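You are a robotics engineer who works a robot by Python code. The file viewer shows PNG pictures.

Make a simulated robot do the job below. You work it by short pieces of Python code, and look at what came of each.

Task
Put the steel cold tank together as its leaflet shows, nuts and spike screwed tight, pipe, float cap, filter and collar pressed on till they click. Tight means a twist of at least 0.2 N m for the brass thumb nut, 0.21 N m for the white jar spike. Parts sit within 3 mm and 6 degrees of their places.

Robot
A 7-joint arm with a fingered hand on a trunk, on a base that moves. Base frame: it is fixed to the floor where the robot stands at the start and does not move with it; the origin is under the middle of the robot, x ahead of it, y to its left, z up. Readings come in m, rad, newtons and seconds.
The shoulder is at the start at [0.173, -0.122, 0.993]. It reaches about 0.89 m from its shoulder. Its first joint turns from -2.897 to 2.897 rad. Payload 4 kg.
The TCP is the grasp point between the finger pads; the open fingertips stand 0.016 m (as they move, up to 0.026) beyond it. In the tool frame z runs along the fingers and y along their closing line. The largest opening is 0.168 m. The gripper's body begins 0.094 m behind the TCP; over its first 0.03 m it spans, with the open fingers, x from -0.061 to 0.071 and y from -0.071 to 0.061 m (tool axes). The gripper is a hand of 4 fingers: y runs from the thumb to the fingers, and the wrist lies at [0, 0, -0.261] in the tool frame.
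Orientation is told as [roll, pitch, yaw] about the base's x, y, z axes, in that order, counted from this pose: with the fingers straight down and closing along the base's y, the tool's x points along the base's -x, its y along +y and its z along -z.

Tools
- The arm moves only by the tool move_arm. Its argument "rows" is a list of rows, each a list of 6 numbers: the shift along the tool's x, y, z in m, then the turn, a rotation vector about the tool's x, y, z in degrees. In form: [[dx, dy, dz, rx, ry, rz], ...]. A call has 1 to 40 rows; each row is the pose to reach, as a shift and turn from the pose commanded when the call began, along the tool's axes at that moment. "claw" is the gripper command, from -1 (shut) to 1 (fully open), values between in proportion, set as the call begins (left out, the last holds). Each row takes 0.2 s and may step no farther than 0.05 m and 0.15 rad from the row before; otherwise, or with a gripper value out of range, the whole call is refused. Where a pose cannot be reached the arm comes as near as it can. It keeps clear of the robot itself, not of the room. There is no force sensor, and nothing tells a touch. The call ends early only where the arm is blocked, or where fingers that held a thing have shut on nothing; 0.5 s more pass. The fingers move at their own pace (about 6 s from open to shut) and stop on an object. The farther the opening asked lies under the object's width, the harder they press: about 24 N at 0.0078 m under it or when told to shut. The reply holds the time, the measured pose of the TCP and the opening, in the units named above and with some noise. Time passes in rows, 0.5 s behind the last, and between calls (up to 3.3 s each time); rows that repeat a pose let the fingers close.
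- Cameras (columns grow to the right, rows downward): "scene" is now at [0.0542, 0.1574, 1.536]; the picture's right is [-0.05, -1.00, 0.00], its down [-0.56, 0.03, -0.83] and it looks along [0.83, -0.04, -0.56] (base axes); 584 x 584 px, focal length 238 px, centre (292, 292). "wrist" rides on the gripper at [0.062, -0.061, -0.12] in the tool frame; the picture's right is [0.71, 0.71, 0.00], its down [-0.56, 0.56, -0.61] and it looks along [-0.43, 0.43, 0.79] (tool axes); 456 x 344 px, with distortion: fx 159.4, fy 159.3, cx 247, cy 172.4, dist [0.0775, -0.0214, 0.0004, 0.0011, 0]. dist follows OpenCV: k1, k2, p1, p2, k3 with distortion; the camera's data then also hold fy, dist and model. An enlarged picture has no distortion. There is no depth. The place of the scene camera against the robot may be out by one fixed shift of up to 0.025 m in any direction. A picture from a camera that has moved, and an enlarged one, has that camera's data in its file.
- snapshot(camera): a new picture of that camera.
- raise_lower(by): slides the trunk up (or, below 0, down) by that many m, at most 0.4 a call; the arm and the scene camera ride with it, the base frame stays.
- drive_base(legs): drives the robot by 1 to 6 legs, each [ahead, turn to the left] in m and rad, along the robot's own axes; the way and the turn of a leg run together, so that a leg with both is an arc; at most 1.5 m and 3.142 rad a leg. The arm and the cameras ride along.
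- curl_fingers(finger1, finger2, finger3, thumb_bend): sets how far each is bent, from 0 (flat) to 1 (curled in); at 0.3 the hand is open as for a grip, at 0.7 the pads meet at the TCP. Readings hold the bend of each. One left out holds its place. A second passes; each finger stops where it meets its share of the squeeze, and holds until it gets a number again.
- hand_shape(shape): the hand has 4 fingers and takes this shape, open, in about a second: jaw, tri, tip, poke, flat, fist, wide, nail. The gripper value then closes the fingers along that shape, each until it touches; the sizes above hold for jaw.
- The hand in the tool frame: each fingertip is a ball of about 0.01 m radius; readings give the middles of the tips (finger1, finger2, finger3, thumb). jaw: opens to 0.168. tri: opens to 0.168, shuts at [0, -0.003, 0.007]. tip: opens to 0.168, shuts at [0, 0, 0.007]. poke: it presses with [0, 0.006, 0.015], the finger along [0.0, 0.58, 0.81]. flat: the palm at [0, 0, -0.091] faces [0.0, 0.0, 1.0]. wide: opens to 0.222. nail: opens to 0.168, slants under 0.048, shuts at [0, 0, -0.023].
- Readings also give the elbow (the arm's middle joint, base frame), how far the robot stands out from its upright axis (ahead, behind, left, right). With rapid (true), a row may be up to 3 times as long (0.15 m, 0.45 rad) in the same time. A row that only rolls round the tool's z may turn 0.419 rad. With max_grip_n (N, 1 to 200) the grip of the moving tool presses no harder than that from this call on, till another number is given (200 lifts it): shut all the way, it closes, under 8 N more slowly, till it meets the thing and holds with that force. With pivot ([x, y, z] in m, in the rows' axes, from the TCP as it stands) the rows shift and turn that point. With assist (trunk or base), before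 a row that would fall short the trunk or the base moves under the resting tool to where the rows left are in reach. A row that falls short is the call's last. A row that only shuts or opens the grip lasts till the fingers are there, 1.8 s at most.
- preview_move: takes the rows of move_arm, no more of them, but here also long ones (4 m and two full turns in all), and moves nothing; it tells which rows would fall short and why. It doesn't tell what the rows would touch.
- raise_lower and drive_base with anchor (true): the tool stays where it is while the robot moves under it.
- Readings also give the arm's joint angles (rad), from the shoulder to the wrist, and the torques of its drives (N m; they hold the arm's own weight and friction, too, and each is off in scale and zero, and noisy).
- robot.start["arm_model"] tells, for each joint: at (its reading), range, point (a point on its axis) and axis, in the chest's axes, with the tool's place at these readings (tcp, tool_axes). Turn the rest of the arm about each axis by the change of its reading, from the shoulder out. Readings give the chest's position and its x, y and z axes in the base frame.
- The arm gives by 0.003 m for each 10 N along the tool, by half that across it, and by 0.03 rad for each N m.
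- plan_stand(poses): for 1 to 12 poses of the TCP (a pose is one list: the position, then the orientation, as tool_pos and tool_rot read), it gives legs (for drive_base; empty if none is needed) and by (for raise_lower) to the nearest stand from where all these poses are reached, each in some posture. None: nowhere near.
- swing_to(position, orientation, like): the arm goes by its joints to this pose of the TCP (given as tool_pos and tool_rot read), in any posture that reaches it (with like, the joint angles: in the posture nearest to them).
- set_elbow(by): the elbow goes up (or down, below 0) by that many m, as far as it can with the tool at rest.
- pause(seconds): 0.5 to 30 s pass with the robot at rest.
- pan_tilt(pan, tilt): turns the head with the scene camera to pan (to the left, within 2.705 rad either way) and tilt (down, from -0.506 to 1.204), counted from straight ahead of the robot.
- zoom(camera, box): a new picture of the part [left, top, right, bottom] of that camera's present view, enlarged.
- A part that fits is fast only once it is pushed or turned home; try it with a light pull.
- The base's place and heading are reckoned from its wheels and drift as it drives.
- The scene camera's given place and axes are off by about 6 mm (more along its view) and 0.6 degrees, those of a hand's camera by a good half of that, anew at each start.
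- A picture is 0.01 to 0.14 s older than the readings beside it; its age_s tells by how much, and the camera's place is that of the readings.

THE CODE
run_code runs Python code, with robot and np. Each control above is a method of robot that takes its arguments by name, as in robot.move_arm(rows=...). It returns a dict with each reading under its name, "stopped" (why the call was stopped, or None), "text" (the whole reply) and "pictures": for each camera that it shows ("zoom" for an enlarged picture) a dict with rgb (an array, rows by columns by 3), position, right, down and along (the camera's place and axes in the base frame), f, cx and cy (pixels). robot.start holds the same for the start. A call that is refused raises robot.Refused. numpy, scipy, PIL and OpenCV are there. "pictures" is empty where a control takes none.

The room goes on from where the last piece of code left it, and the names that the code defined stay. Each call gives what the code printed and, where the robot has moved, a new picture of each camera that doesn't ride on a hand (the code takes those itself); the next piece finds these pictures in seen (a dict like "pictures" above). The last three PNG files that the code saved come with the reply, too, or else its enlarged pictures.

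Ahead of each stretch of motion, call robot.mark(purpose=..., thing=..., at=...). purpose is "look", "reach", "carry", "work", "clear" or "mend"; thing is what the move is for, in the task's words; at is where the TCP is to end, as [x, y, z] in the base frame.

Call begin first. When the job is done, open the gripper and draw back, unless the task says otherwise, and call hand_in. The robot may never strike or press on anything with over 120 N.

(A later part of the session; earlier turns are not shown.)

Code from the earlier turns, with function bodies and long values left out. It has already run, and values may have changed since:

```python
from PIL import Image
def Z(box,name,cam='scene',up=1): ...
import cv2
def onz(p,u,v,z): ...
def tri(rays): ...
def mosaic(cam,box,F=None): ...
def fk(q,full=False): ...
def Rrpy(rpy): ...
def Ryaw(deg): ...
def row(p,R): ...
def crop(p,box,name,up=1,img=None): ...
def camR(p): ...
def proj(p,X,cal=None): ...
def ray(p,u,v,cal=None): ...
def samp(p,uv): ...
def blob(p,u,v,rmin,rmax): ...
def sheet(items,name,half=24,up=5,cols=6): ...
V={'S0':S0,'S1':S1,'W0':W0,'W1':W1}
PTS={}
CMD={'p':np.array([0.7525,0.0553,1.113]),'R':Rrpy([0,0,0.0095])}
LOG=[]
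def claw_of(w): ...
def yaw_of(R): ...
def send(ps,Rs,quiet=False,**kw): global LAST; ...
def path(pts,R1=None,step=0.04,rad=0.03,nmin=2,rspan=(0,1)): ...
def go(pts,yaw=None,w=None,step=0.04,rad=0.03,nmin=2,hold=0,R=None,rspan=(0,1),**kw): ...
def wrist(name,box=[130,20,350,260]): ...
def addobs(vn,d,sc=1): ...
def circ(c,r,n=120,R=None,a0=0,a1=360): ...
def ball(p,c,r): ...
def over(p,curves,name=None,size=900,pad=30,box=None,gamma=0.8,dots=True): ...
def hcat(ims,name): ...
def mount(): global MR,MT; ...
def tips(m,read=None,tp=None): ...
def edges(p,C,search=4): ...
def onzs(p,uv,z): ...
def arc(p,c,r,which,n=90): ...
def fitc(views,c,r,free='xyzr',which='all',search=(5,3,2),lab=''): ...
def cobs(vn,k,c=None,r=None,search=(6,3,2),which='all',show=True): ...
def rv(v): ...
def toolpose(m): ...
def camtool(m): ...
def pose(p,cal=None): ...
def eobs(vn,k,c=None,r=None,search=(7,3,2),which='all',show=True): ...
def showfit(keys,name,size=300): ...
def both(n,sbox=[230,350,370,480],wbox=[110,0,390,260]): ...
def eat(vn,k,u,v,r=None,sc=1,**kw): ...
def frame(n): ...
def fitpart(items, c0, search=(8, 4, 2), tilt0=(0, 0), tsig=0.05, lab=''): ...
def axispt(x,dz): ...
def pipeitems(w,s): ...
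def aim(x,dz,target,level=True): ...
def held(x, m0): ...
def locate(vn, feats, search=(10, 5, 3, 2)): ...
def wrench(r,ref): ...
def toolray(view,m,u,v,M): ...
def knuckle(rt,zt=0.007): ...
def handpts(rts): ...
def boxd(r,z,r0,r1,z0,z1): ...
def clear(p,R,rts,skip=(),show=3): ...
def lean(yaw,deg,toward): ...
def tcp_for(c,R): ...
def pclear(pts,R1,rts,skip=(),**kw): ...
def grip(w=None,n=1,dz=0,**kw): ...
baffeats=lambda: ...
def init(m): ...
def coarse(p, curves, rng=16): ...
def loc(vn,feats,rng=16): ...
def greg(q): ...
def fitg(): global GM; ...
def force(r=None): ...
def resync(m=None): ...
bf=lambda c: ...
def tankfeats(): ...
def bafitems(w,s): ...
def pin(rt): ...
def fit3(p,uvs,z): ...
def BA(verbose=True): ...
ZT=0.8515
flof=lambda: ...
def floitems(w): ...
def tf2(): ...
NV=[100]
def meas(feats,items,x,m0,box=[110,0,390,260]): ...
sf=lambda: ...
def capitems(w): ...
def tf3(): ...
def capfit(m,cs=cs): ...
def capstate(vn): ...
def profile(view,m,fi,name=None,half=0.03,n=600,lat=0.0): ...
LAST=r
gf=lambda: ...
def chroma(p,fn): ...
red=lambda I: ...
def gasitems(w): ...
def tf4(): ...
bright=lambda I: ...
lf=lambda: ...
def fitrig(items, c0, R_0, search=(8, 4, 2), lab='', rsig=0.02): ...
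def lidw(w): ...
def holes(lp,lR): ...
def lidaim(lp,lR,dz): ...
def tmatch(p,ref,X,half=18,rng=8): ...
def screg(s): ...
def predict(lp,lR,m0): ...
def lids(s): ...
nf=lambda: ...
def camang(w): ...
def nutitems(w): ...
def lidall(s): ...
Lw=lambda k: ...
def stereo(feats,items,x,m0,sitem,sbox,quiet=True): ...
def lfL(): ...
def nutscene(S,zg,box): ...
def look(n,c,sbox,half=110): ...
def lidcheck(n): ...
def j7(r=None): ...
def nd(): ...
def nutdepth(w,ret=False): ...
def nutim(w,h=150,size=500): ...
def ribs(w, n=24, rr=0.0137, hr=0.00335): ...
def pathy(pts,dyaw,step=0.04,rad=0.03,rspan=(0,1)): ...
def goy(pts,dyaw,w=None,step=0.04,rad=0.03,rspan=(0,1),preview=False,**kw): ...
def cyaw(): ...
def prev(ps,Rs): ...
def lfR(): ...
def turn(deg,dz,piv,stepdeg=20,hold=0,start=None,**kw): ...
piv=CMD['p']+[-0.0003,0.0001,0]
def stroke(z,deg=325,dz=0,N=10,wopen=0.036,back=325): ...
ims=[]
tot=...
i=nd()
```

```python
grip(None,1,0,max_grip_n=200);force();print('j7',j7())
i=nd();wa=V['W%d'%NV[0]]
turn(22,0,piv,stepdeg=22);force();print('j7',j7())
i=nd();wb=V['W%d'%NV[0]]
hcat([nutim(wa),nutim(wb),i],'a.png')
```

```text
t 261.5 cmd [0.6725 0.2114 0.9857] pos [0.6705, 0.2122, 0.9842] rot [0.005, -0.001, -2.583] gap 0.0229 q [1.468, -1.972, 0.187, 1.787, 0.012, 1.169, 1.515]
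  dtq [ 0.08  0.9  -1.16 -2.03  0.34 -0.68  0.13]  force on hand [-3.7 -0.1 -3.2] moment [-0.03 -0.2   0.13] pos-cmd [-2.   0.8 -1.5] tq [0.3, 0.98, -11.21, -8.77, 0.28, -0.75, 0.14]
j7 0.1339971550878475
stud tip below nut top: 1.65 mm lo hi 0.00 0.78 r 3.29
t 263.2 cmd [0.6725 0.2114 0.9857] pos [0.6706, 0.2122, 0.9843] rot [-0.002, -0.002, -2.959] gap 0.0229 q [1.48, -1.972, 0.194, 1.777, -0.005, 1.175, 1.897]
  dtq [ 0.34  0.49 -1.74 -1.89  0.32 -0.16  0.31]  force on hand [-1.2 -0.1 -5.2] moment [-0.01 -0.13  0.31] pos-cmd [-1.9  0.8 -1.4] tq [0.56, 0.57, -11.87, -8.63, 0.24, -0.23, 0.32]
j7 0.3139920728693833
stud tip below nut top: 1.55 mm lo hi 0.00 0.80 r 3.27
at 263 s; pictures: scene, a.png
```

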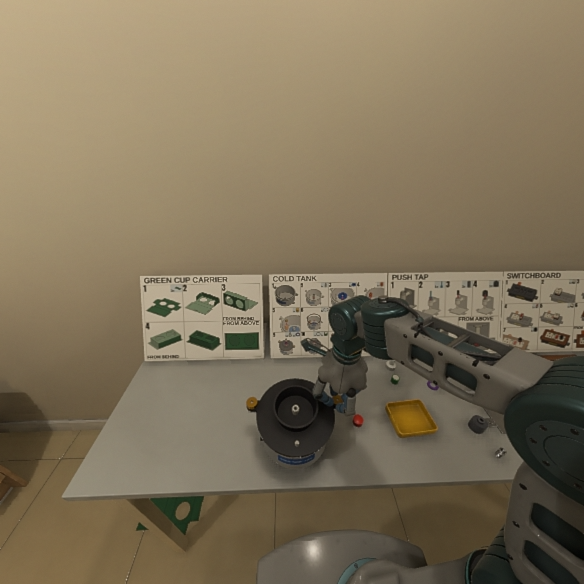

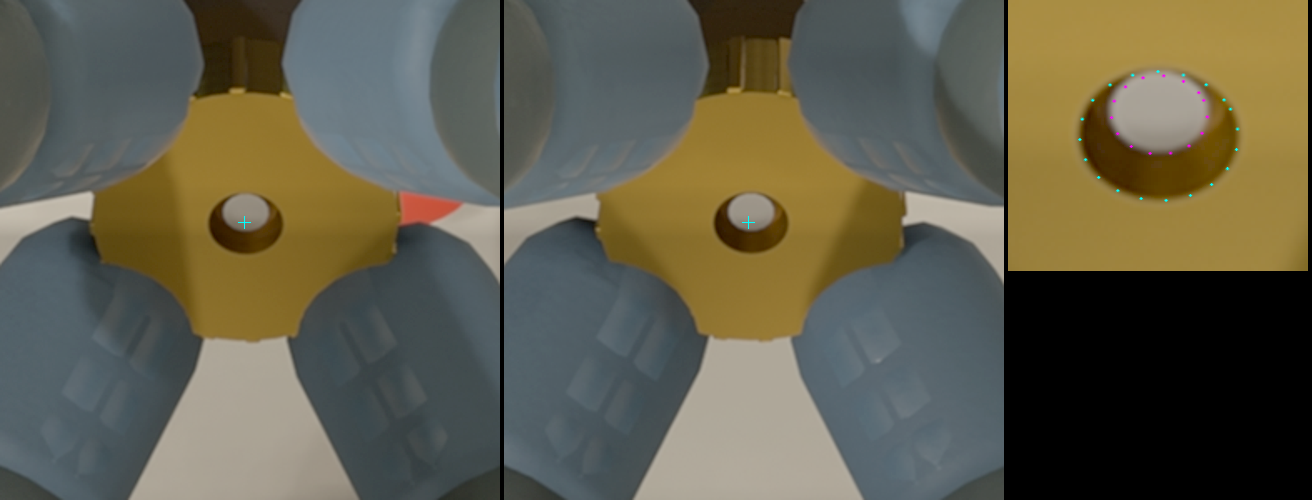

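```python
print(NV)
ims=[]
for k in ['W120','W121','W%d'%(NV[0]-2),'W%d'%(NV[0]-1),'W%d'%NV[0]]:
    w=V[k];u,v=w['cx']-12,w['cy']-22
    ims.append(over(w,[toolpose(w)[0]],None,1000,box=[u-110,v-125,u+110,v-60],gamma=0.45))
Image.fromarray(np.vstack(ims)).save('a.png')
for l in LOG[-9:]: print(l[2]['time'],l[2]['fingertips'],l[2]['joint torques'][-1])
for l in LOG:
    if 198<l[2]['time']<201: print(l[2]['time'],l[2]['fingertips'],l[2]['joint torques'][-1])
```

```text
[131]
254.6 [[0.0269, 0.0002, 0.0064], [-0.0002, 0.0282, 0.006], [-0.0269, 0.0002, 0.0075], [-0.0001, -0.0269, 0.0072]] -0.01
255.8 [[0.0207, 0.0007, 0.0063], [-0.0006, 0.0211, 0.0065], [-0.0201, 0.0005, 0.0064], [0.0003, -0.0196, 0.0074]] 0.01
257.2 [[0.0202, 0.0002, 0.0054], [-0.0006, 0.0211, 0.0065], [-0.0201, 0.0005, 0.0064], [-0.0005, -0.0185, 0.006]] 0.04
258.2 [[0.0202, 0.0002, 0.0054], [-0.0006, 0.0211, 0.0065], [-0.0201, 0.0005, 0.0064], [-0.0005, -0.02, 0.0071]] 0.05
259.1 [[0.0202, 0.0002, 0.0054], [-0.0006, 0.0211, 0.0065], [-0.0201, 0.0005, 0.0064], [-0.0005, -0.02, 0.0071]] 0.03
259.9 [[0.0202, 0.0002, 0.0054], [-0.0006, 0.0211, 0.0065], [-0.0201, 0.0005, 0.0064], [0.0002, -0.0196, 0.0063]] 0.13
260.8 [[0.0202, 0.0002, 0.0054], [-0.0006, 0.0211, 0.0065], [-0.0201, 0.0005, 0.0064], [0.0009, -0.0196, 0.0063]] 0.16
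261.5 [[0.0193, 0.0004, 0.0055], [-0.0004, 0.0207, 0.0054], [-0.019, 0.0002, 0.0062], [0.0009, -0.0196, 0.0063]] 0.14
263.2 [[0.0193, 0.0004, 0.0055], [-0.0004, 0.0207, 0.0054], [-0.019, 0.0002, 0.0062], [0.0009, -0.0196, 0.0063]] 0.32
198.6 [[0.0185, 0.0, 0.006], [0.0001, 0.02, 0.0058], [-0.0214, 0.0001, 0.0064], [-0.0007, -0.0191, 0.0063]] 0.03
199.6 [[0.02, -0.0006, 0.0065], [0.0001, 0.0209, 0.0062], [-0.0196, -0.0005, 0.0061], [-0.0006, -0.0204, 0.0063]] 0.36
200.9 [[0.0282, -0.0001, 0.0065], [0.0, 0.03, 0.0071], [-0.029, -0.0002, 0.0062], [-0.0003, -0.0279, 0.0066]] 0.01
at 263 s; pictures: a.png
```

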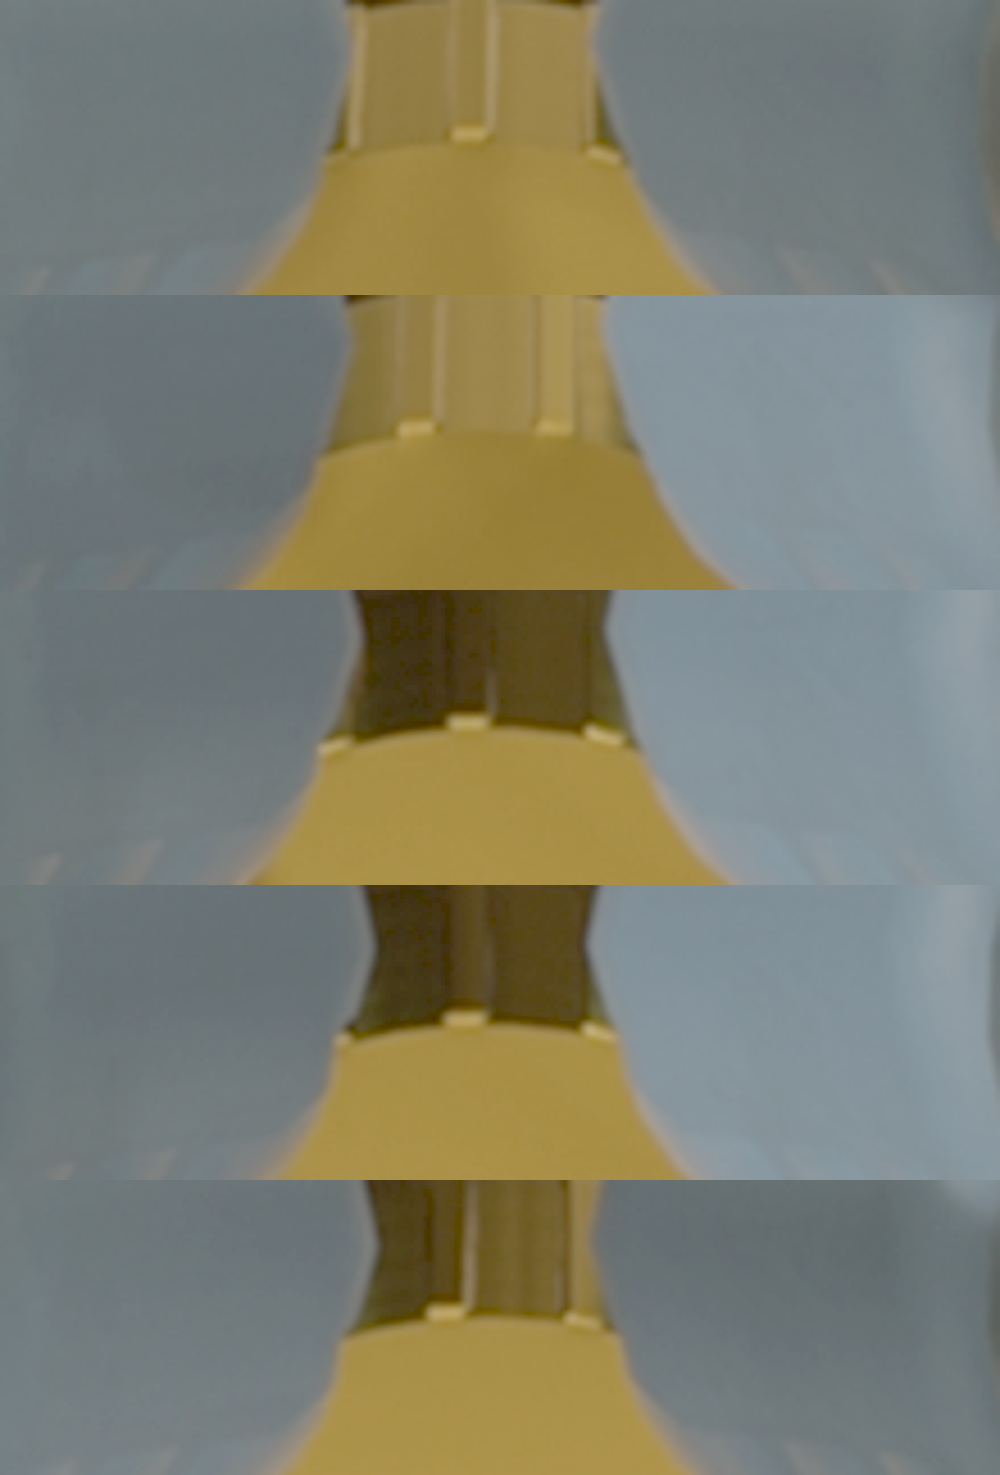

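```python
print([ (k,V[k]['rgb'].shape[:2]) for k in V if k[0]=='S'])
import os;print([f for f in os.listdir('.') if not f[0].isdigit()])
def vis(c,pad=60):
    out=[]
    for k,v in V.items():
        try:
            uv=proj(v,np.array(c));o,R=pose(v)
        except Exception: continue
        H,Wd=v['rgb'].shape[:2]
        if (np.array(c)-o)@R[:,2]>0 and pad<uv[0]<Wd-pad and pad<uv[1]<H-pad and v['rgb'][int(uv[1]),int(uv[0])].sum()>0: out.append((k,round(float(np.linalg.norm(c-o)),2),tuple(int(x) for x in v['rgb'][int(uv[1]),int(uv[0])])))
    return out
print(vis(PTS['wash']+[0.012,0,0]))
```

```text
[('S0', (584, 1673)), ('S1', (973, 2190)), ('S2', (790, 1155)), ('S3', (669, 851)), ('S5', (669, 851)), ('S6', (669, 851)), ('S7', (669, 851)), ('S8', (790, 851)), ('S9', (790, 851)), ('S10', (790, 851)), ('S11', (790, 851)), ('S12', (790, 851)), ('S13', (790, 851)), ('S14', (790, 851)), ('S15', (790, 851)), ('S16', (790, 851)), ('S17', (851, 912)), ('S18', (730, 669)), ('S19', (730, 669)), ('S22', (730, 669)), ('S23', (790, 851)), ('S24', (790, 851)), ('S25', (790, 851)), ('S26', (584, 584)), ('S28', (790, 851)), ('S31', (851, 1216)), ('S40', (851, 973)), ('S41', (851, 973)), ('S43', (851, 973)), ('S47', (851, 1460)), ('S48', (851, 1460)), ('S0b', (584, 1673)), ('S1b', (973, 2190)), ('S50', (608, 669)), ('S51', (790, 851)), ('S52', (790, 851)), ('S53', (851, 1399)), ('S56', (790, 912)), ('S110', (730, 912)), ('S111', (730, 912)), ('S112', (730, 912)), ('S113', (730, 912)), ('S114', (730, 912)), ('S57', (730, 912)), ('S58', (730, 912)), ('S60', (790, 912)), ('S61', (790, 912)), ('S62', (851, 1155)), ('S63', (790, 912)), ('S64', (790, 912)), ('S122', (790, 912)), ('S123', (790, 912))]
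['now.json', '.link', 'fit.png', '.new', 'a.png', '.mark', '.shown', 'z3.png', 'z1.png', 'printed.txt', 'pics', 'z2.png']
[('S0', 1.04, (87, 49, 100)), ('S1', 0.95, (83, 45, 96)), ('W0', 0.54, (76, 42, 88)), ('W31', 0.19, (38, 34, 29)), ('S31', 0.95, (64, 34, 72)), ('W32', 0.17, (82, 77, 66)), ('W33', 0.17, (87, 82, 69)), ('W40', 0.41, (26, 22, 19)), ('W44', 0.42, (34, 31, 26)), ('S0b', 1.04, (87, 49, 100)), ('S1b', 0.95, (83, 45, 96)), ('S53', 0.95, (82, 46, 96)), ('W62', 0.22, (87, 49, 101)), ('S62', 0.95, (97, 91, 79)), ('W63', 0.2, (32, 35, 34))]
at 263 s; pictures: none, as the robot has not moved
```

```python
def cr(k,c,h,size=450,curves=None,g=0.6):
    v=V[k] if isinstance(k,str) else k;uv=proj(v,np.array(c,float));return over(v,curves or [np.array(c,float)],None,size,box=[uv[0]-h,uv[1]-h,uv[0]+h,uv[1]+h],gamma=g)
print([v for v in vis([0.863,-0.028,0.87])]);print(vis([0.80,-0.235,0.855]))
WS=PTS['wash']
r1=[cr('S1',WS,45),cr('W0',WS,60),cr('W62',WS,130),cr('S53',[0.80,-0.235,0.855],140)]
r2=[cr('S53',[0.863,-0.028,0.875],60),cr('W31',[0.863,-0.028,0.875],200),cr('S53',PTS['filt'],45),cr('W31',PTS['filt'],150)]
hcat(r1,'a.png');hcat(r2,'b.png')
```

```text
[('S0', 1.06, (112, 105, 89)), ('S1', 0.92, (110, 101, 86)), ('W0', 0.61, (32, 37, 35)), ('W1', 0.4, (99, 91, 77)), ('W2', 0.25, (168, 157, 136)), ('S2', 0.92, (107, 100, 84)), ('W3', 0.15, (140, 130, 112)), ('S3', 0.92, (73, 68, 56)), ('W4', 0.15, (138, 128, 110)), ('W5', 0.19, (100, 91, 74)), ('S5', 0.92, (94, 87, 73)), ('W6', 0.15, (113, 103, 85)), ('S6', 0.92, (64, 59, 49)), ('W7', 0.15, (120, 109, 90)), ('S7', 0.92, (55, 50, 39)), ('W25', 0.43, (40, 37, 30)), ('W31', 0.16, (64, 57, 49)), ('S31', 0.92, (118, 110, 93)), ('W32', 0.13, (111, 103, 87)), ('W33', 0.13, (110, 102, 86)), ('W40', 0.32, (52, 46, 37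)), ('W44', 0.32, (52, 48, 39)), ('S0b', 1.06, (112, 105, 89)), ('S1b', 0.92, (110, 101, 86)), ('W51', 0.55, (52, 56, 53)), ('W52', 0.54, (17, 14, 9)), ('W53', 0.17, (90, 84, 69)), ('S53', 0.92, (34, 30, 28)), ('W54', 0.15, (89, 82, 68)), ('W55', 0.15, (79, 73, 60)), ('W62', 0.3, (104, 96, 81)), ('S62', 0.92, (120, 111, 95))]
[('S0', 1.07, (57, 51, 41)), ('S1', 1.0, (113, 105, 90)), ('W31', 0.26, (79, 74, 63)), ('W32', 0.25, (85, 80, 69)), ('W33', 0.25, (132, 123, 107)), ('S0b', 1.07, (57, 51, 41)), ('S1b', 1.0, (113, 105, 90)), ('S62', 1.0, (78, 72, 61))]
at 263 s; pictures: a.png, b.png
```

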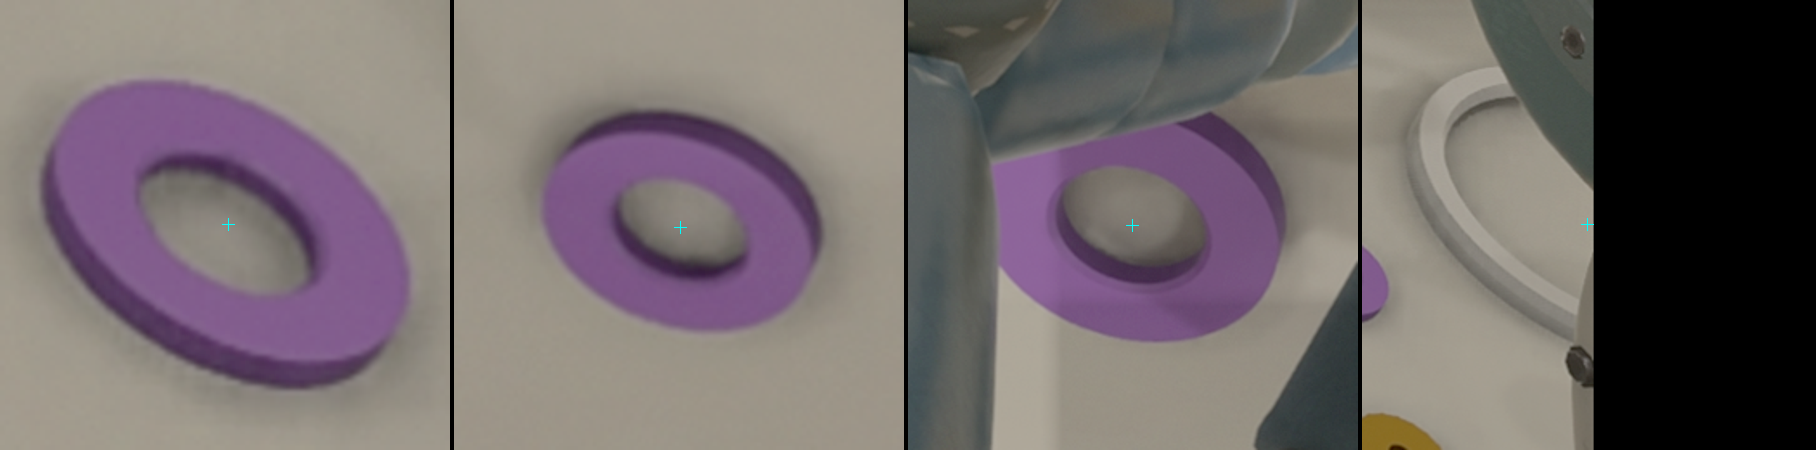

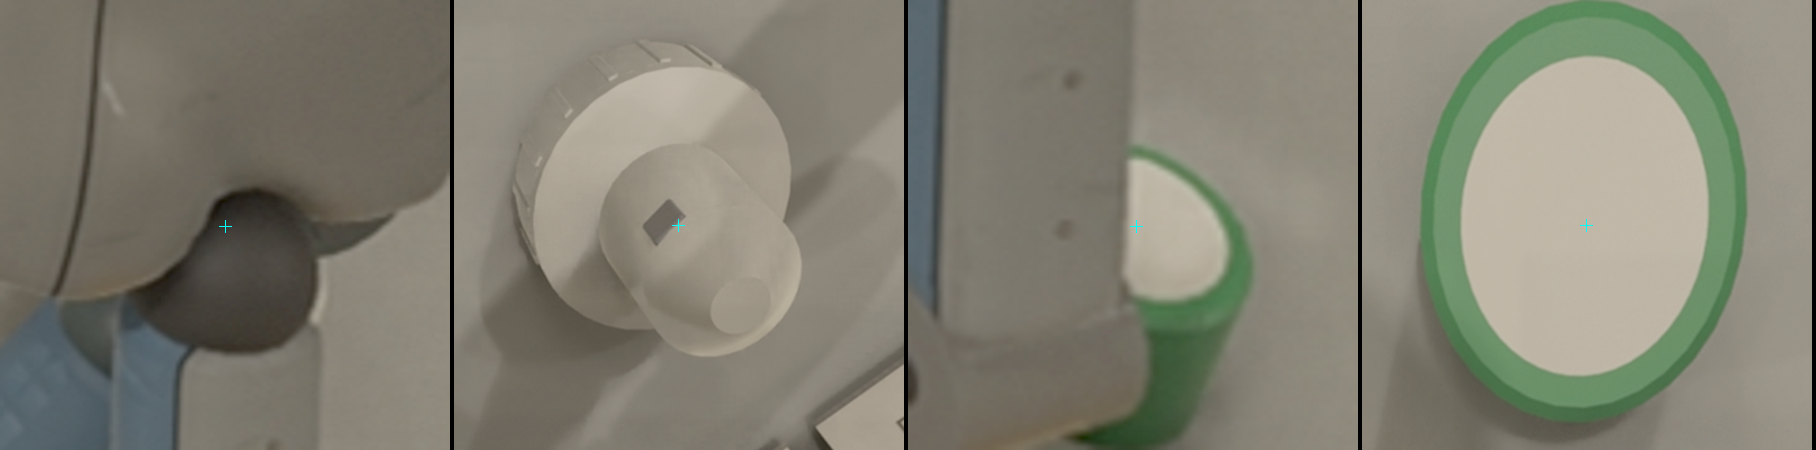

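```python
def cang(v,c): o,_=pose(v);return np.degrees(np.arctan2(o[1]-c[1],o[0]-c[0]))
vs=[V['S1'],V['W0'],V['S31']]
far=[(cang(v,WS)+110,cang(v,WS)+250) for v in vs];near=[(cang(v,WS)-70,cang(v,WS)+70) for v in vs]
a=fitc(vs,WS,0.017,'xyr',far,lab='outer top')
b=fitc(vs,np.r_[a[:2],0.851],a[3],'z',near,lab='outer bottom')
c_=fitc(vs,a[:3],0.0085,'r',near,search=(3,2),lab='inner top')
x=fitpart([(v,0,a[3],f_) for v,f_ in zip(vs,far)]+[(v,0,c_[3],f_) for v,f_ in zip(vs,near)],a[:3],search=(3,2))
B=Lw('lidc')
s=V['S63']
r1=[cr('S1',WS,45,curves=[circ(a[:3],a[3],60),circ(b[:3],a[3],60),circ(a[:3],c_[3],40)]),cr('W62',WS,130,curves=[circ(a[:3],a[3],60),circ(b[:3],a[3],60),circ(a[:3],c_[3],40)]),
    cr(s,B,45,curves=[circ(B,0.008,40),circ(B-[0,0,0.0162],0.008,40)]),cr(s,B,150,curves=[circ(B-[0,0,0.0162],0.043,80),circ(B-[0,0,0.030],0.043,80)])]
hcat(r1,'a.png')
print(vis(PTS['lidc']))
```

```text
outer top [ 786.92 -138.53  854.79   17.66] mad 0.17 [90, 90, 90]
outer bottom [ 786.92 -138.53  851.51   17.66] mad 0.16 [90, 90, 90]
inner top [ 786.92 -138.53  854.79    8.59] mad 0.15 [90, 90, 90]
 pos [ 786.45 -138.39  855.2 ] tilt deg [-0.26 -0.21] [(60, 0.12), (60, 0.16), (60, 0.11), (60, 0.01), (60, 0.01), (60, 0.01)]
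[('S0', 1.05, (48, 44, 37)), ('S1', 0.81, (44, 41, 34)), ('W8', 0.42, (45, 56, 63)), ('W9', 0.4, (30, 38, 39)), ('W10', 0.4, (29, 38, 40)), ('W16', 0.42, (52, 65, 71)), ('W17', 0.58, (55, 51, 42)), ('W23', 0.41, (58, 53, 43)), ('S47', 0.81, (44, 40, 34)), ('W48', 0.18, (125, 118, 102)), ('S48', 0.81, (36, 33, 27)), ('S0b', 1.05, (48, 44, 37)), ('S1b', 0.81, (44, 41, 34)), ('W49', 0.15, (118, 110, 95)), ('W50', 0.15, (120, 112, 97)), ('S50', 0.81, (33, 29, 24)), ('W56', 0.3, (135, 127, 111)), ('W109', 0.3, (133, 125, 108)), ('W110', 0.3, (142, 133, 116)), ('W111', 0.3, (137, 129, 111)), ('W112', 0.3, (139, 131, 114)), ('W113', 0.29, (138, 130, 112)), ('W114', 0.29, (138, 130, 112)), ('W57', 0.34, (35, 37, 33))]
at 263 s; pictures: fit.png, a.png
```

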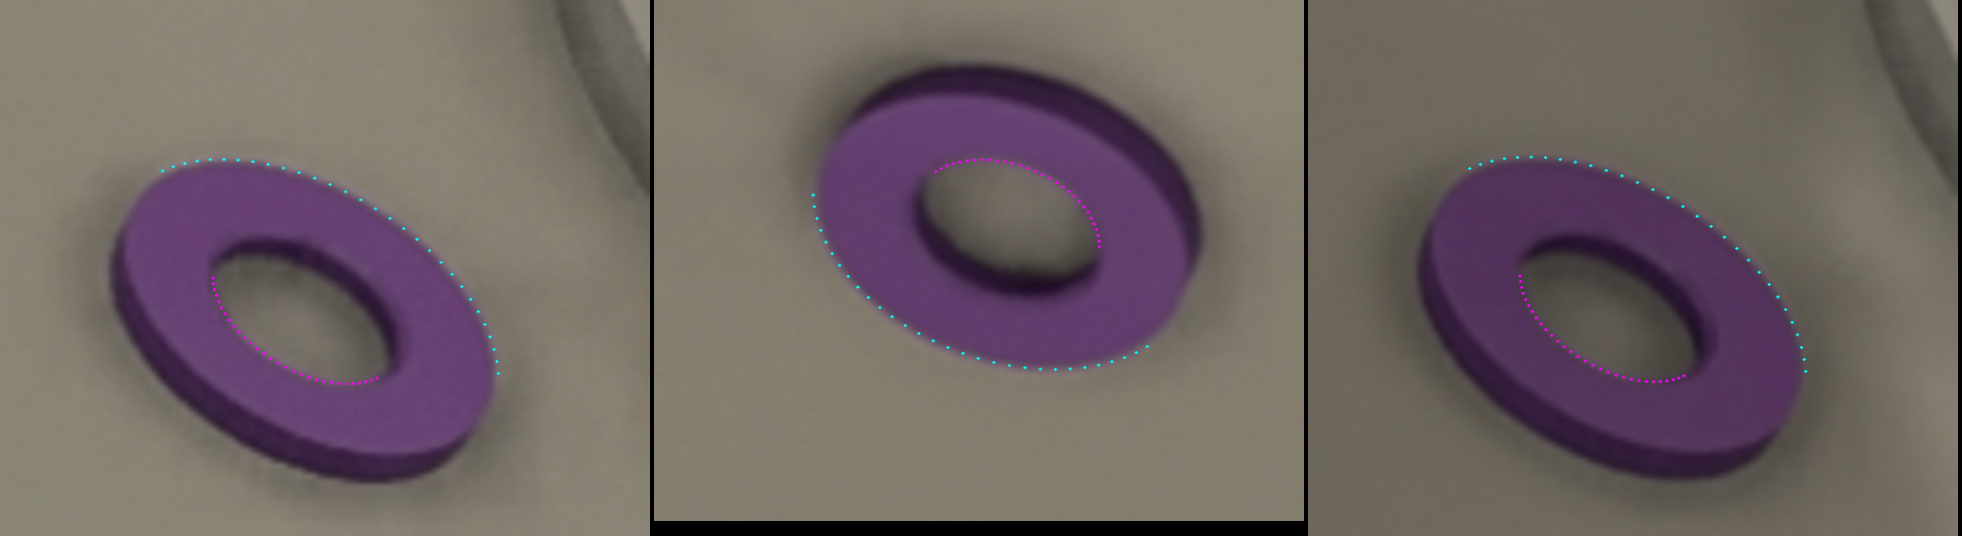

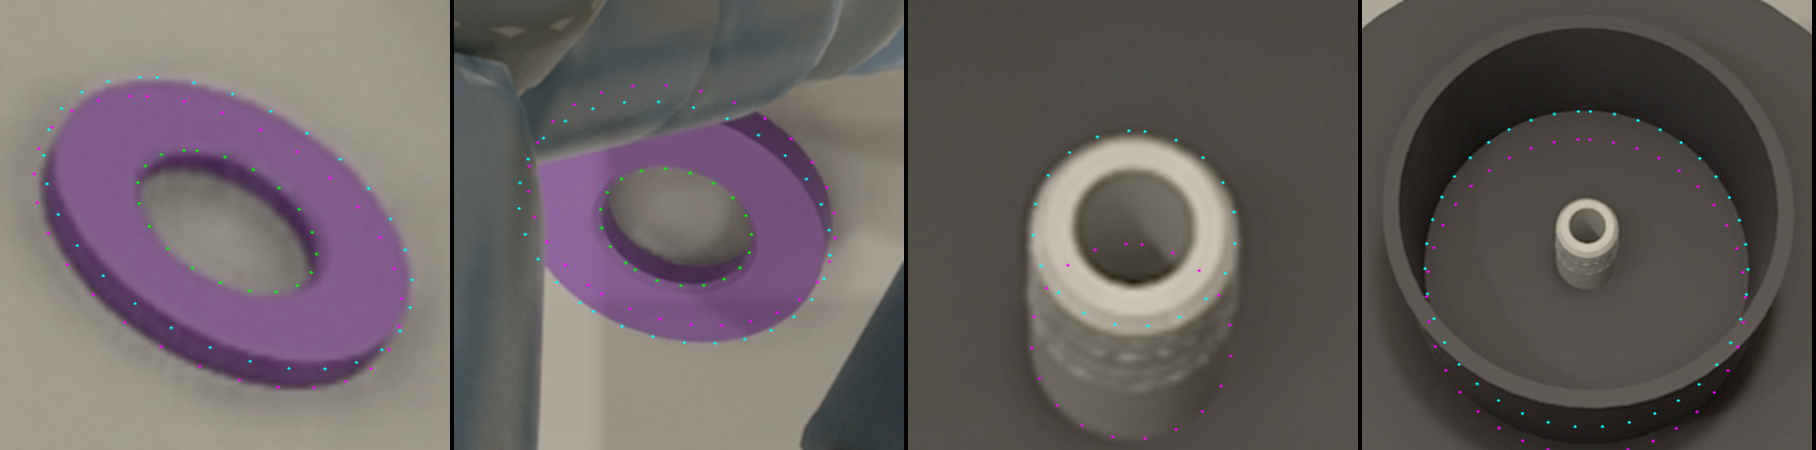

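```python
for l in LOG:
    if l[2].get('shape')!='jaw': print(l[2]['time'],l[2]['shape'],l[2]['finger_gap'],l[2]['bend'],l[2]['fingertips'])
def topview(v,x0,x1,y0,y1,z=ZT,res=0.0005):
    xs=np.arange(x1,x0,-res);ys=np.arange(y1,y0,-res);X,Y=np.meshgrid(xs,ys,indexing='ij')
    uv=proj(v,np.c_[X.ravel(),Y.ravel(),np.full(X.size,z)]).astype(np.float32)-0.5
    im=cv2.remap(v['rgb'],uv[:,0].reshape(X.shape),uv[:,1].reshape(X.shape),cv2.INTER_CUBIC);im=(255*(im/255.)**0.6).astype(np.uint8)
    for x in np.arange(np.ceil(x0*20)/20,x1,0.05):
        r=int((x1-x)/res);cv2.line(im,(0,r),(im.shape[1],r),(0,200,200),1);cv2.putText(im,'%.2f'%x,(2,r-2),0,0.4,(0,0,255))
    for y in np.arange(np.ceil(y0*20)/20,y1,0.05):
        c=int((y1-y)/res);cv2.line(im,(c,0),(c,im.shape[0]),(0,200,200),1);cv2.putText(im,'%.2f'%y,(c+2,12),0,0.4,(0,0,255))
    return im
hcat([topview(V['S1'],0.58,0.96,-0.40,0.1)],'a.png')
```

```text
56.8 tip 0.0401 [0.04, 0.6, 0.04, 0.61] [[0.1257, 0.0002, -0.0131], [0.0005, 0.0297, 0.007], [-0.1245, 0.0, -0.0134], [-0.0002, -0.028, 0.0079]]
58.4 tip 0.0318 [0.05, 0.63, 0.05, 0.62] [[0.1234, -0.0001, -0.0129], [0.0004, 0.0251, 0.0073], [-0.1245, 0.0, -0.0134], [-0.0004, -0.026, 0.007]]
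59.4 tip 0.0207 [0.09, 0.66, 0.09, 0.65] [[0.1192, 0.0007, -0.008], [0.0006, 0.0188, 0.0059], [-0.119, 0.0001, -0.0084], [0.0004, -0.0185, 0.0059]]
62.7 tip 0.0208 [0.25, 0.66, 0.27, 0.65] [[0.0997, 0.0004, 0.0054], [-0.0003, 0.0183, 0.0061], [-0.097, 0.0, 0.0048], [0.0004, -0.0185, 0.0059]]
63.9 tip 0.0212 [0.26, 0.66, 0.27, 0.65] [[0.0982, -0.0003, 0.0046], [-0.0003, 0.0183, 0.0061], [-0.097, 0.0, 0.0048], [0.0004, -0.0185, 0.0059]]
64.5 tip 0.0212 [0.26, 0.66, 0.27, 0.65] [[0.0982, -0.0003, 0.0046], [-0.0003, 0.0183, 0.0061], [-0.097, 0.0, 0.0048], [0.0004, -0.0185, 0.0059]]
65.3 tip 0.0212 [0.26, 0.66, 0.27, 0.65] [[0.0982, -0.0003, 0.0046], [-0.0003, 0.0183, 0.0061], [-0.097, 0.0, 0.0048], [0.0004, -0.0185, 0.0059]]
66.3 tip 0.0212 [0.26, 0.66, 0.27, 0.65] [[0.0982, -0.0003, 0.0046], [-0.0003, 0.0183, 0.0061], [-0.097, 0.0, 0.0048], [0.0004, -0.0185, 0.0059]]
67.8 tip 0.0307 [0.06, 0.63, 0.06, 0.63] [[0.1229, 0.0002, -0.0109], [0.0001, 0.0249, 0.0066], [-0.1231, 0.0004, -0.012], [-0.0004, -0.0231, 0.0062]]
72.1 tip 0.0307 [0.05, 0.63, 0.05, 0.63] [[0.1236, 0.0001, -0.0126], [0.0001, 0.0249, 0.0066], [-0.1239, -0.0001, -0.0118], [-0.0004, -0.0231, 0.0062]]
73.6 tip 0.0233 [0.05, 0.64, 0.04, 0.64] [[0.1245, -0.0005, -0.013], [0.0, 0.0216, 0.0064], [-0.1231, 0.0005, -0.0132], [0.0001, -0.0206, 0.0068]]
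74.5 tip 0.0233 [0.05, 0.64, 0.04, 0.64] [[0.1245, -0.0005, -0.013], [0.0, 0.0216, 0.0064], [-0.1231, 0.0005, -0.0132], [0.0001, -0.0206, 0.0068]]
76.0 tip 0.0121 [0.18, 0.68, 0.18, 0.67] [[0.1079, 0.0004, -0.001], [0.0, 0.0133, 0.006], [-0.1081, -0.0001, -0.0011], [-0.0001, -0.0132, 0.0045]]
80.4 tip 0.0121 [0.27, 0.68, 0.27, 0.67] [[0.097, -0.0001, 0.0048], [0.0, 0.0133, 0.006], [-0.0968, -0.0002, 0.0048], [0.0002, -0.014, 0.0051]]
81.5 tip 0.012 [0.27, 0.68, 0.27, 0.67] [[0.097, -0.0001, 0.0048], [0.0, 0.0133, 0.006], [-0.0968, -0.0002, 0.0048], [0.0002, -0.014, 0.0051]]
82.5 tip 0.0121 [0.27, 0.68, 0.27, 0.67] [[0.097, -0.0001, 0.0048], [0.0, 0.0133, 0.006], [-0.0968, -0.0002, 0.0048], [0.0002, -0.014, 0.0051]]
83.8 tip 0.0121 [0.27, 0.69, 0.27, 0.67] [[0.097, -0.0001, 0.0048], [0.0, 0.0133, 0.006], [-0.0968, -0.0002, 0.0048], [0.0002, -0.014, 0.0051]]
84.3 tip 0.0127 [0.27, 0.69, 0.27, 0.67] [[0.097, -0.0001, 0.0048], [0.0001, 0.0131, 0.0041], [-0.0968, -0.0002, 0.0048], [0.0002, -0.014, 0.0051]]
85.4 tip 0.0126 [0.27, 0.69, 0.27, 0.67] [[0.097, -0.0001, 0.0048], [-0.0005, 0.0136, 0.0063], [-0.0968, -0.0002, 0.0048], [0.0005, -0.0139, 0.0064]]
86.1 tip 0.012 [0.27, 0.69, 0.27, 0.67] [[0.097, -0.0001, 0.0048], [-0.0005, 0.0136, 0.0063], [-0.0968, -0.0002, 0.0048], [0.0005, -0.0139, 0.0064]]
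86.9 tip 0.012 [0.27, 0.69, 0.27, 0.67] [[0.097, -0.0001, 0.0048], [-0.0005, 0.0136, 0.0063], [-0.0968, -0.0002, 0.0048], [0.0005, -0.0139, 0.0064]]
87.8 tip 0.012 [0.27, 0.69, 0.27, 0.67] [[0.097, -0.0001, 0.0048], [-0.0005, 0.0136, 0.0063], [-0.0968, -0.0002, 0.0048], [0.0005, -0.0139, 0.0064]]
89.3 tip 0.0134 [0.27, 0.69, 0.27, 0.67] [[0.097, -0.0001, 0.0048], [-0.0005, 0.0136, 0.0063], [-0.0968, -0.0002, 0.0048], [0.0002, -0.0141, 0.0054]]
90.4 tip 0.0133 [0.27, 0.69, 0.27, 0.67] [[0.097, -0.0001, 0.0048], [-0.0005, 0.0136, 0.0063], [-0.0968, -0.0002, 0.0048], [0.0002, -0.0141, 0.0054]]
91.0 tip 0.0133 [0.27, 0.68, 0.27, 0.67] [[0.097, -0.0001, 0.0048], [-0.0005, 0.0136, 0.0063], [-0.0968, -0.0002, 0.0048], [0.0002, -0.0141, 0.0054]]
91.9 tip 0.0191 [0.27, 0.67, 0.27, 0.65] [[0.097, -0.0001, 0.0048], [0.0004, 0.017, 0.0052], [-0.0968, -0.0002, 0.0048], [-0.0004, -0.0175, 0.0046]]
93.2 tip 0.0207 [0.07, 0.66, 0.08, 0.65] [[0.1212, -0.0004, -0.0112], [-0.0005, 0.0189, 0.0062], [-0.1211, 0.0005, -0.0099], [-0.0005, -0.0188, 0.0055]]
94.7 tip 0.0 [0.1, 0.7, 0.1, 0.7] [[0.1173, -0.0001, -0.008], [0.0007, 0.0081, 0.0067], [-0.1177, -0.0005, -0.0085], [0.0002, -0.0075, 0.0073]]
96.4 tip 0.0 [0.15, 0.71, 0.15, 0.7] [[0.1121, -0.0002, -0.003], [0.0, 0.0084, 0.0063], [-0.1122, -0.0002, -0.0036], [0.0002, -0.0066, 0.0059]]
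98.1 tip 0.0 [0.29, 0.71, 0.29, 0.7] [[0.0948, -0.0003, 0.0059], [0.0, 0.0084, 0.0063], [-0.0946, -0.0005, 0.0078], [0.0002, -0.0066, 0.0059]]
at 263 s; pictures: a.png
```

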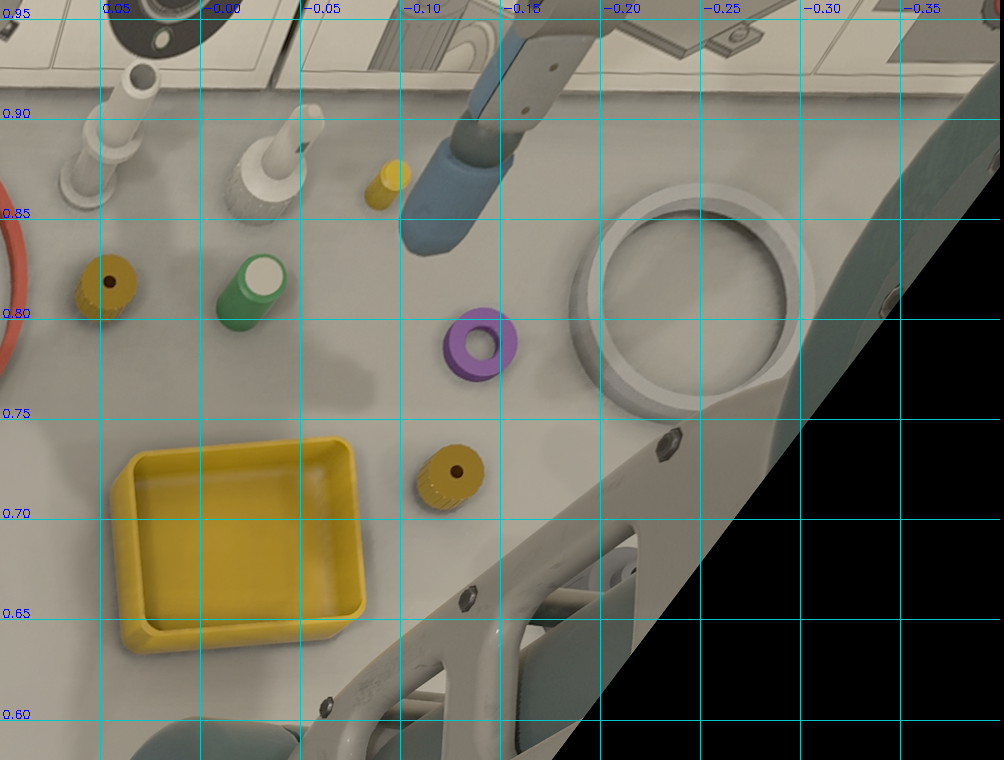

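```python
WS=np.array([0.7867,-0.1385,0.8548]);PTS['wash']=WS
robot.mark(purpose="clear",thing="brass thumb nut (right)",at=[0.68,0.19,1.04])
grip(0.037,1,0)
go([np.r_[piv[:2],1.02],[0.68,0.19,1.04]],rad=0.015)
robot.mark(purpose="reach",thing="purple washer",at=[0.787,-0.138,0.86])
LAST=robot.hand_shape(shape='nail');print(LAST['fingertips'],LAST['finger_gap'])
pts=[[0.72,0.05,1.04],np.r_[WS[:2]+[0.0007,0.0005],0.98],np.r_[WS[:2]+[0.0007,0.0005],0.895]]
ps,Rs=pathy(pts,150,rspan=(0,0.85));prev(ps,Rs)
send(ps,Rs,claw=claw_of(0.045));print(LAST['fingertips'],LAST['bend'])
w,s=look(65,WS,[260,265,490,450])
```

```text
t 264.9 cmd [0.6725 0.2114 0.9857] pos [0.6706, 0.2122, 0.9849] rot [-0.001, -0.005, -2.971] gap 0.039 q [1.48, -1.972, 0.192, 1.777, -0.005, 1.175, 1.906]
t 265.7 cmd [0.68 0.19 1.04] pos [0.6774, 0.1913, 1.0402] rot [-0.003, 0.0, -2.968] gap 0.039 q [1.447, -1.88, 0.12, 1.672, -0.019, 1.347, 1.861]
[[0.1151, 0.0007, -0.005], [0.0, 0.0916, 0.0087], [-0.1139, -0.0004, -0.004], [-0.0008, -0.0923, 0.0064]] 0.168
24 every row is in reach
fingertips at the last pose, as now bent (base frame): [[0.678, -0.099, 0.9], [0.817, -0.052, 0.887], [0.893, -0.177, 0.9], [0.754, -0.225, 0.888]]
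t 271.9 cmd [ 0.7874 -0.138   0.895 ] pos [0.7862, -0.1383, 0.8958] rot [-0.003, 0.002, -0.356] gap 0.0451 q [1.562, -1.185, 0.742, 1.255, 0.007, 1.147, -1.592]
[[0.1236, 0.0003, -0.0134], [0.0006, 0.032, -0.0232], [-0.1239, -0.0003, -0.0137], [0.0, -0.0319, -0.0228]] [0.04, 0.65, 0.04, 0.45]
scene shift [[0.01, -0.03]]
tool [ 0.7868 -0.1384  0.8962]
at 272 s; pictures: scene, fit.png
```

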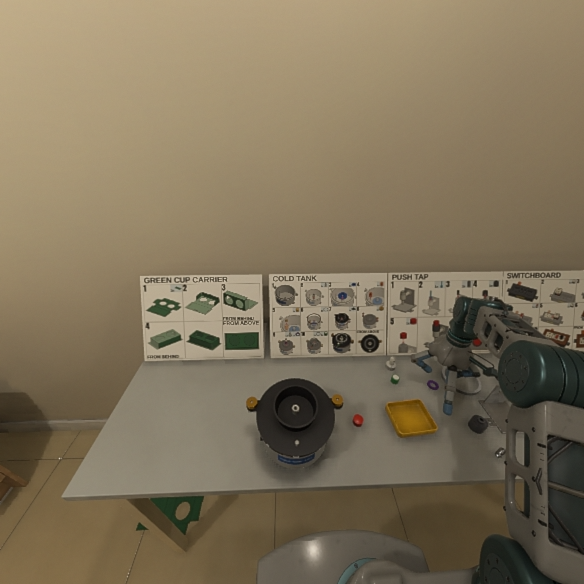

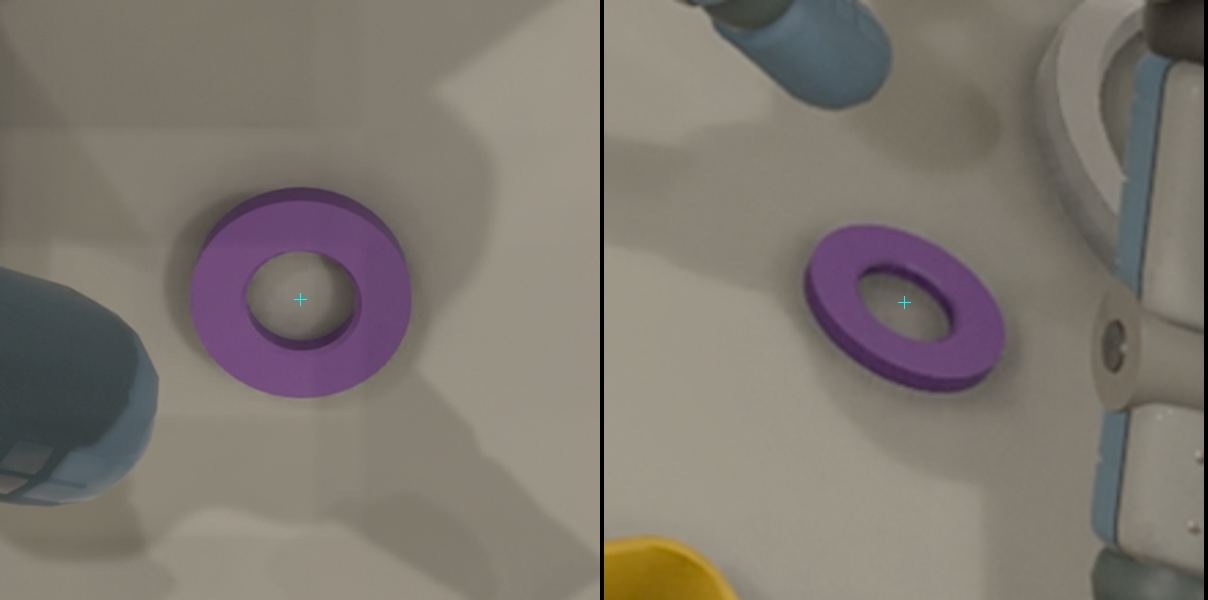

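```python
t,R=toolpose(w);tp=[t+R@np.array(f) for f in LAST['fingertips']]
w2=mosaic('wrist',[20,0,456,344],500.);w2['cmd']=w['cmd'];w2['d']=w['d'];w2['read']=w['read']
hcat([over(w2,tp,None,900,box=[0,0,w2['rgb'].shape[1],w2['rgb'].shape[0]],gamma=0.6),cr(s,t+[0,0,0.03],260,800,curves=tp)],'a.png')
print(LAST['text'])
uv=np.array([[270,272],[388,360]]);l,t_=(uv[0]-[260,265])*1446/238;r_,b=(uv[1]-[260,265])*1446/238
hcat([over(s,[WS],None,1500,box=[l,t_,r_,b],gamma=0.7)],'b.png')
```

```text
time: 271.9
tool_pos: [0.7862, -0.1383, 0.8958]
tool_rot: [-0.003, 0.002, -0.356]
finger_gap: 0.0451
shape: nail
bend: [0.04, 0.65, 0.04, 0.45]
fingertips: [[0.1236, 0.0003, -0.0134], [0.0006, 0.032, -0.0232], [-0.1239, -0.0003, -0.0137], [0.0, -0.0319, -0.0228]]
joint angles: [1.562, -1.185, 0.742, 1.255, 0.007, 1.147, -1.592]
joint torques: [0.45, 0.09, -15.3, -6.55, -0.16, -0.1, 0.03]
elbow: [0.5307, -0.0381, 1.2426]
joints allow a turn about the tool's z of: [4.538, -1.396]
trunk travel left (down, up): [-0.557, 0.033]
robot x, y, heading: [0.2725, 0.2017, 0.011]
stands out: [0.638, 0.262, 0.267, 0.44]
chest position: [0.2768, 0.2006, 1.0715]
chest axes: [[0.9999, 0.0102, 0.0001], [-0.0102, 0.9999, 0.0001], [-0.0001, -0.0001, 1.0]]
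head pan, tilt: [-0.049, 0.59]
at 272 s; pictures: a.png, b.png
```

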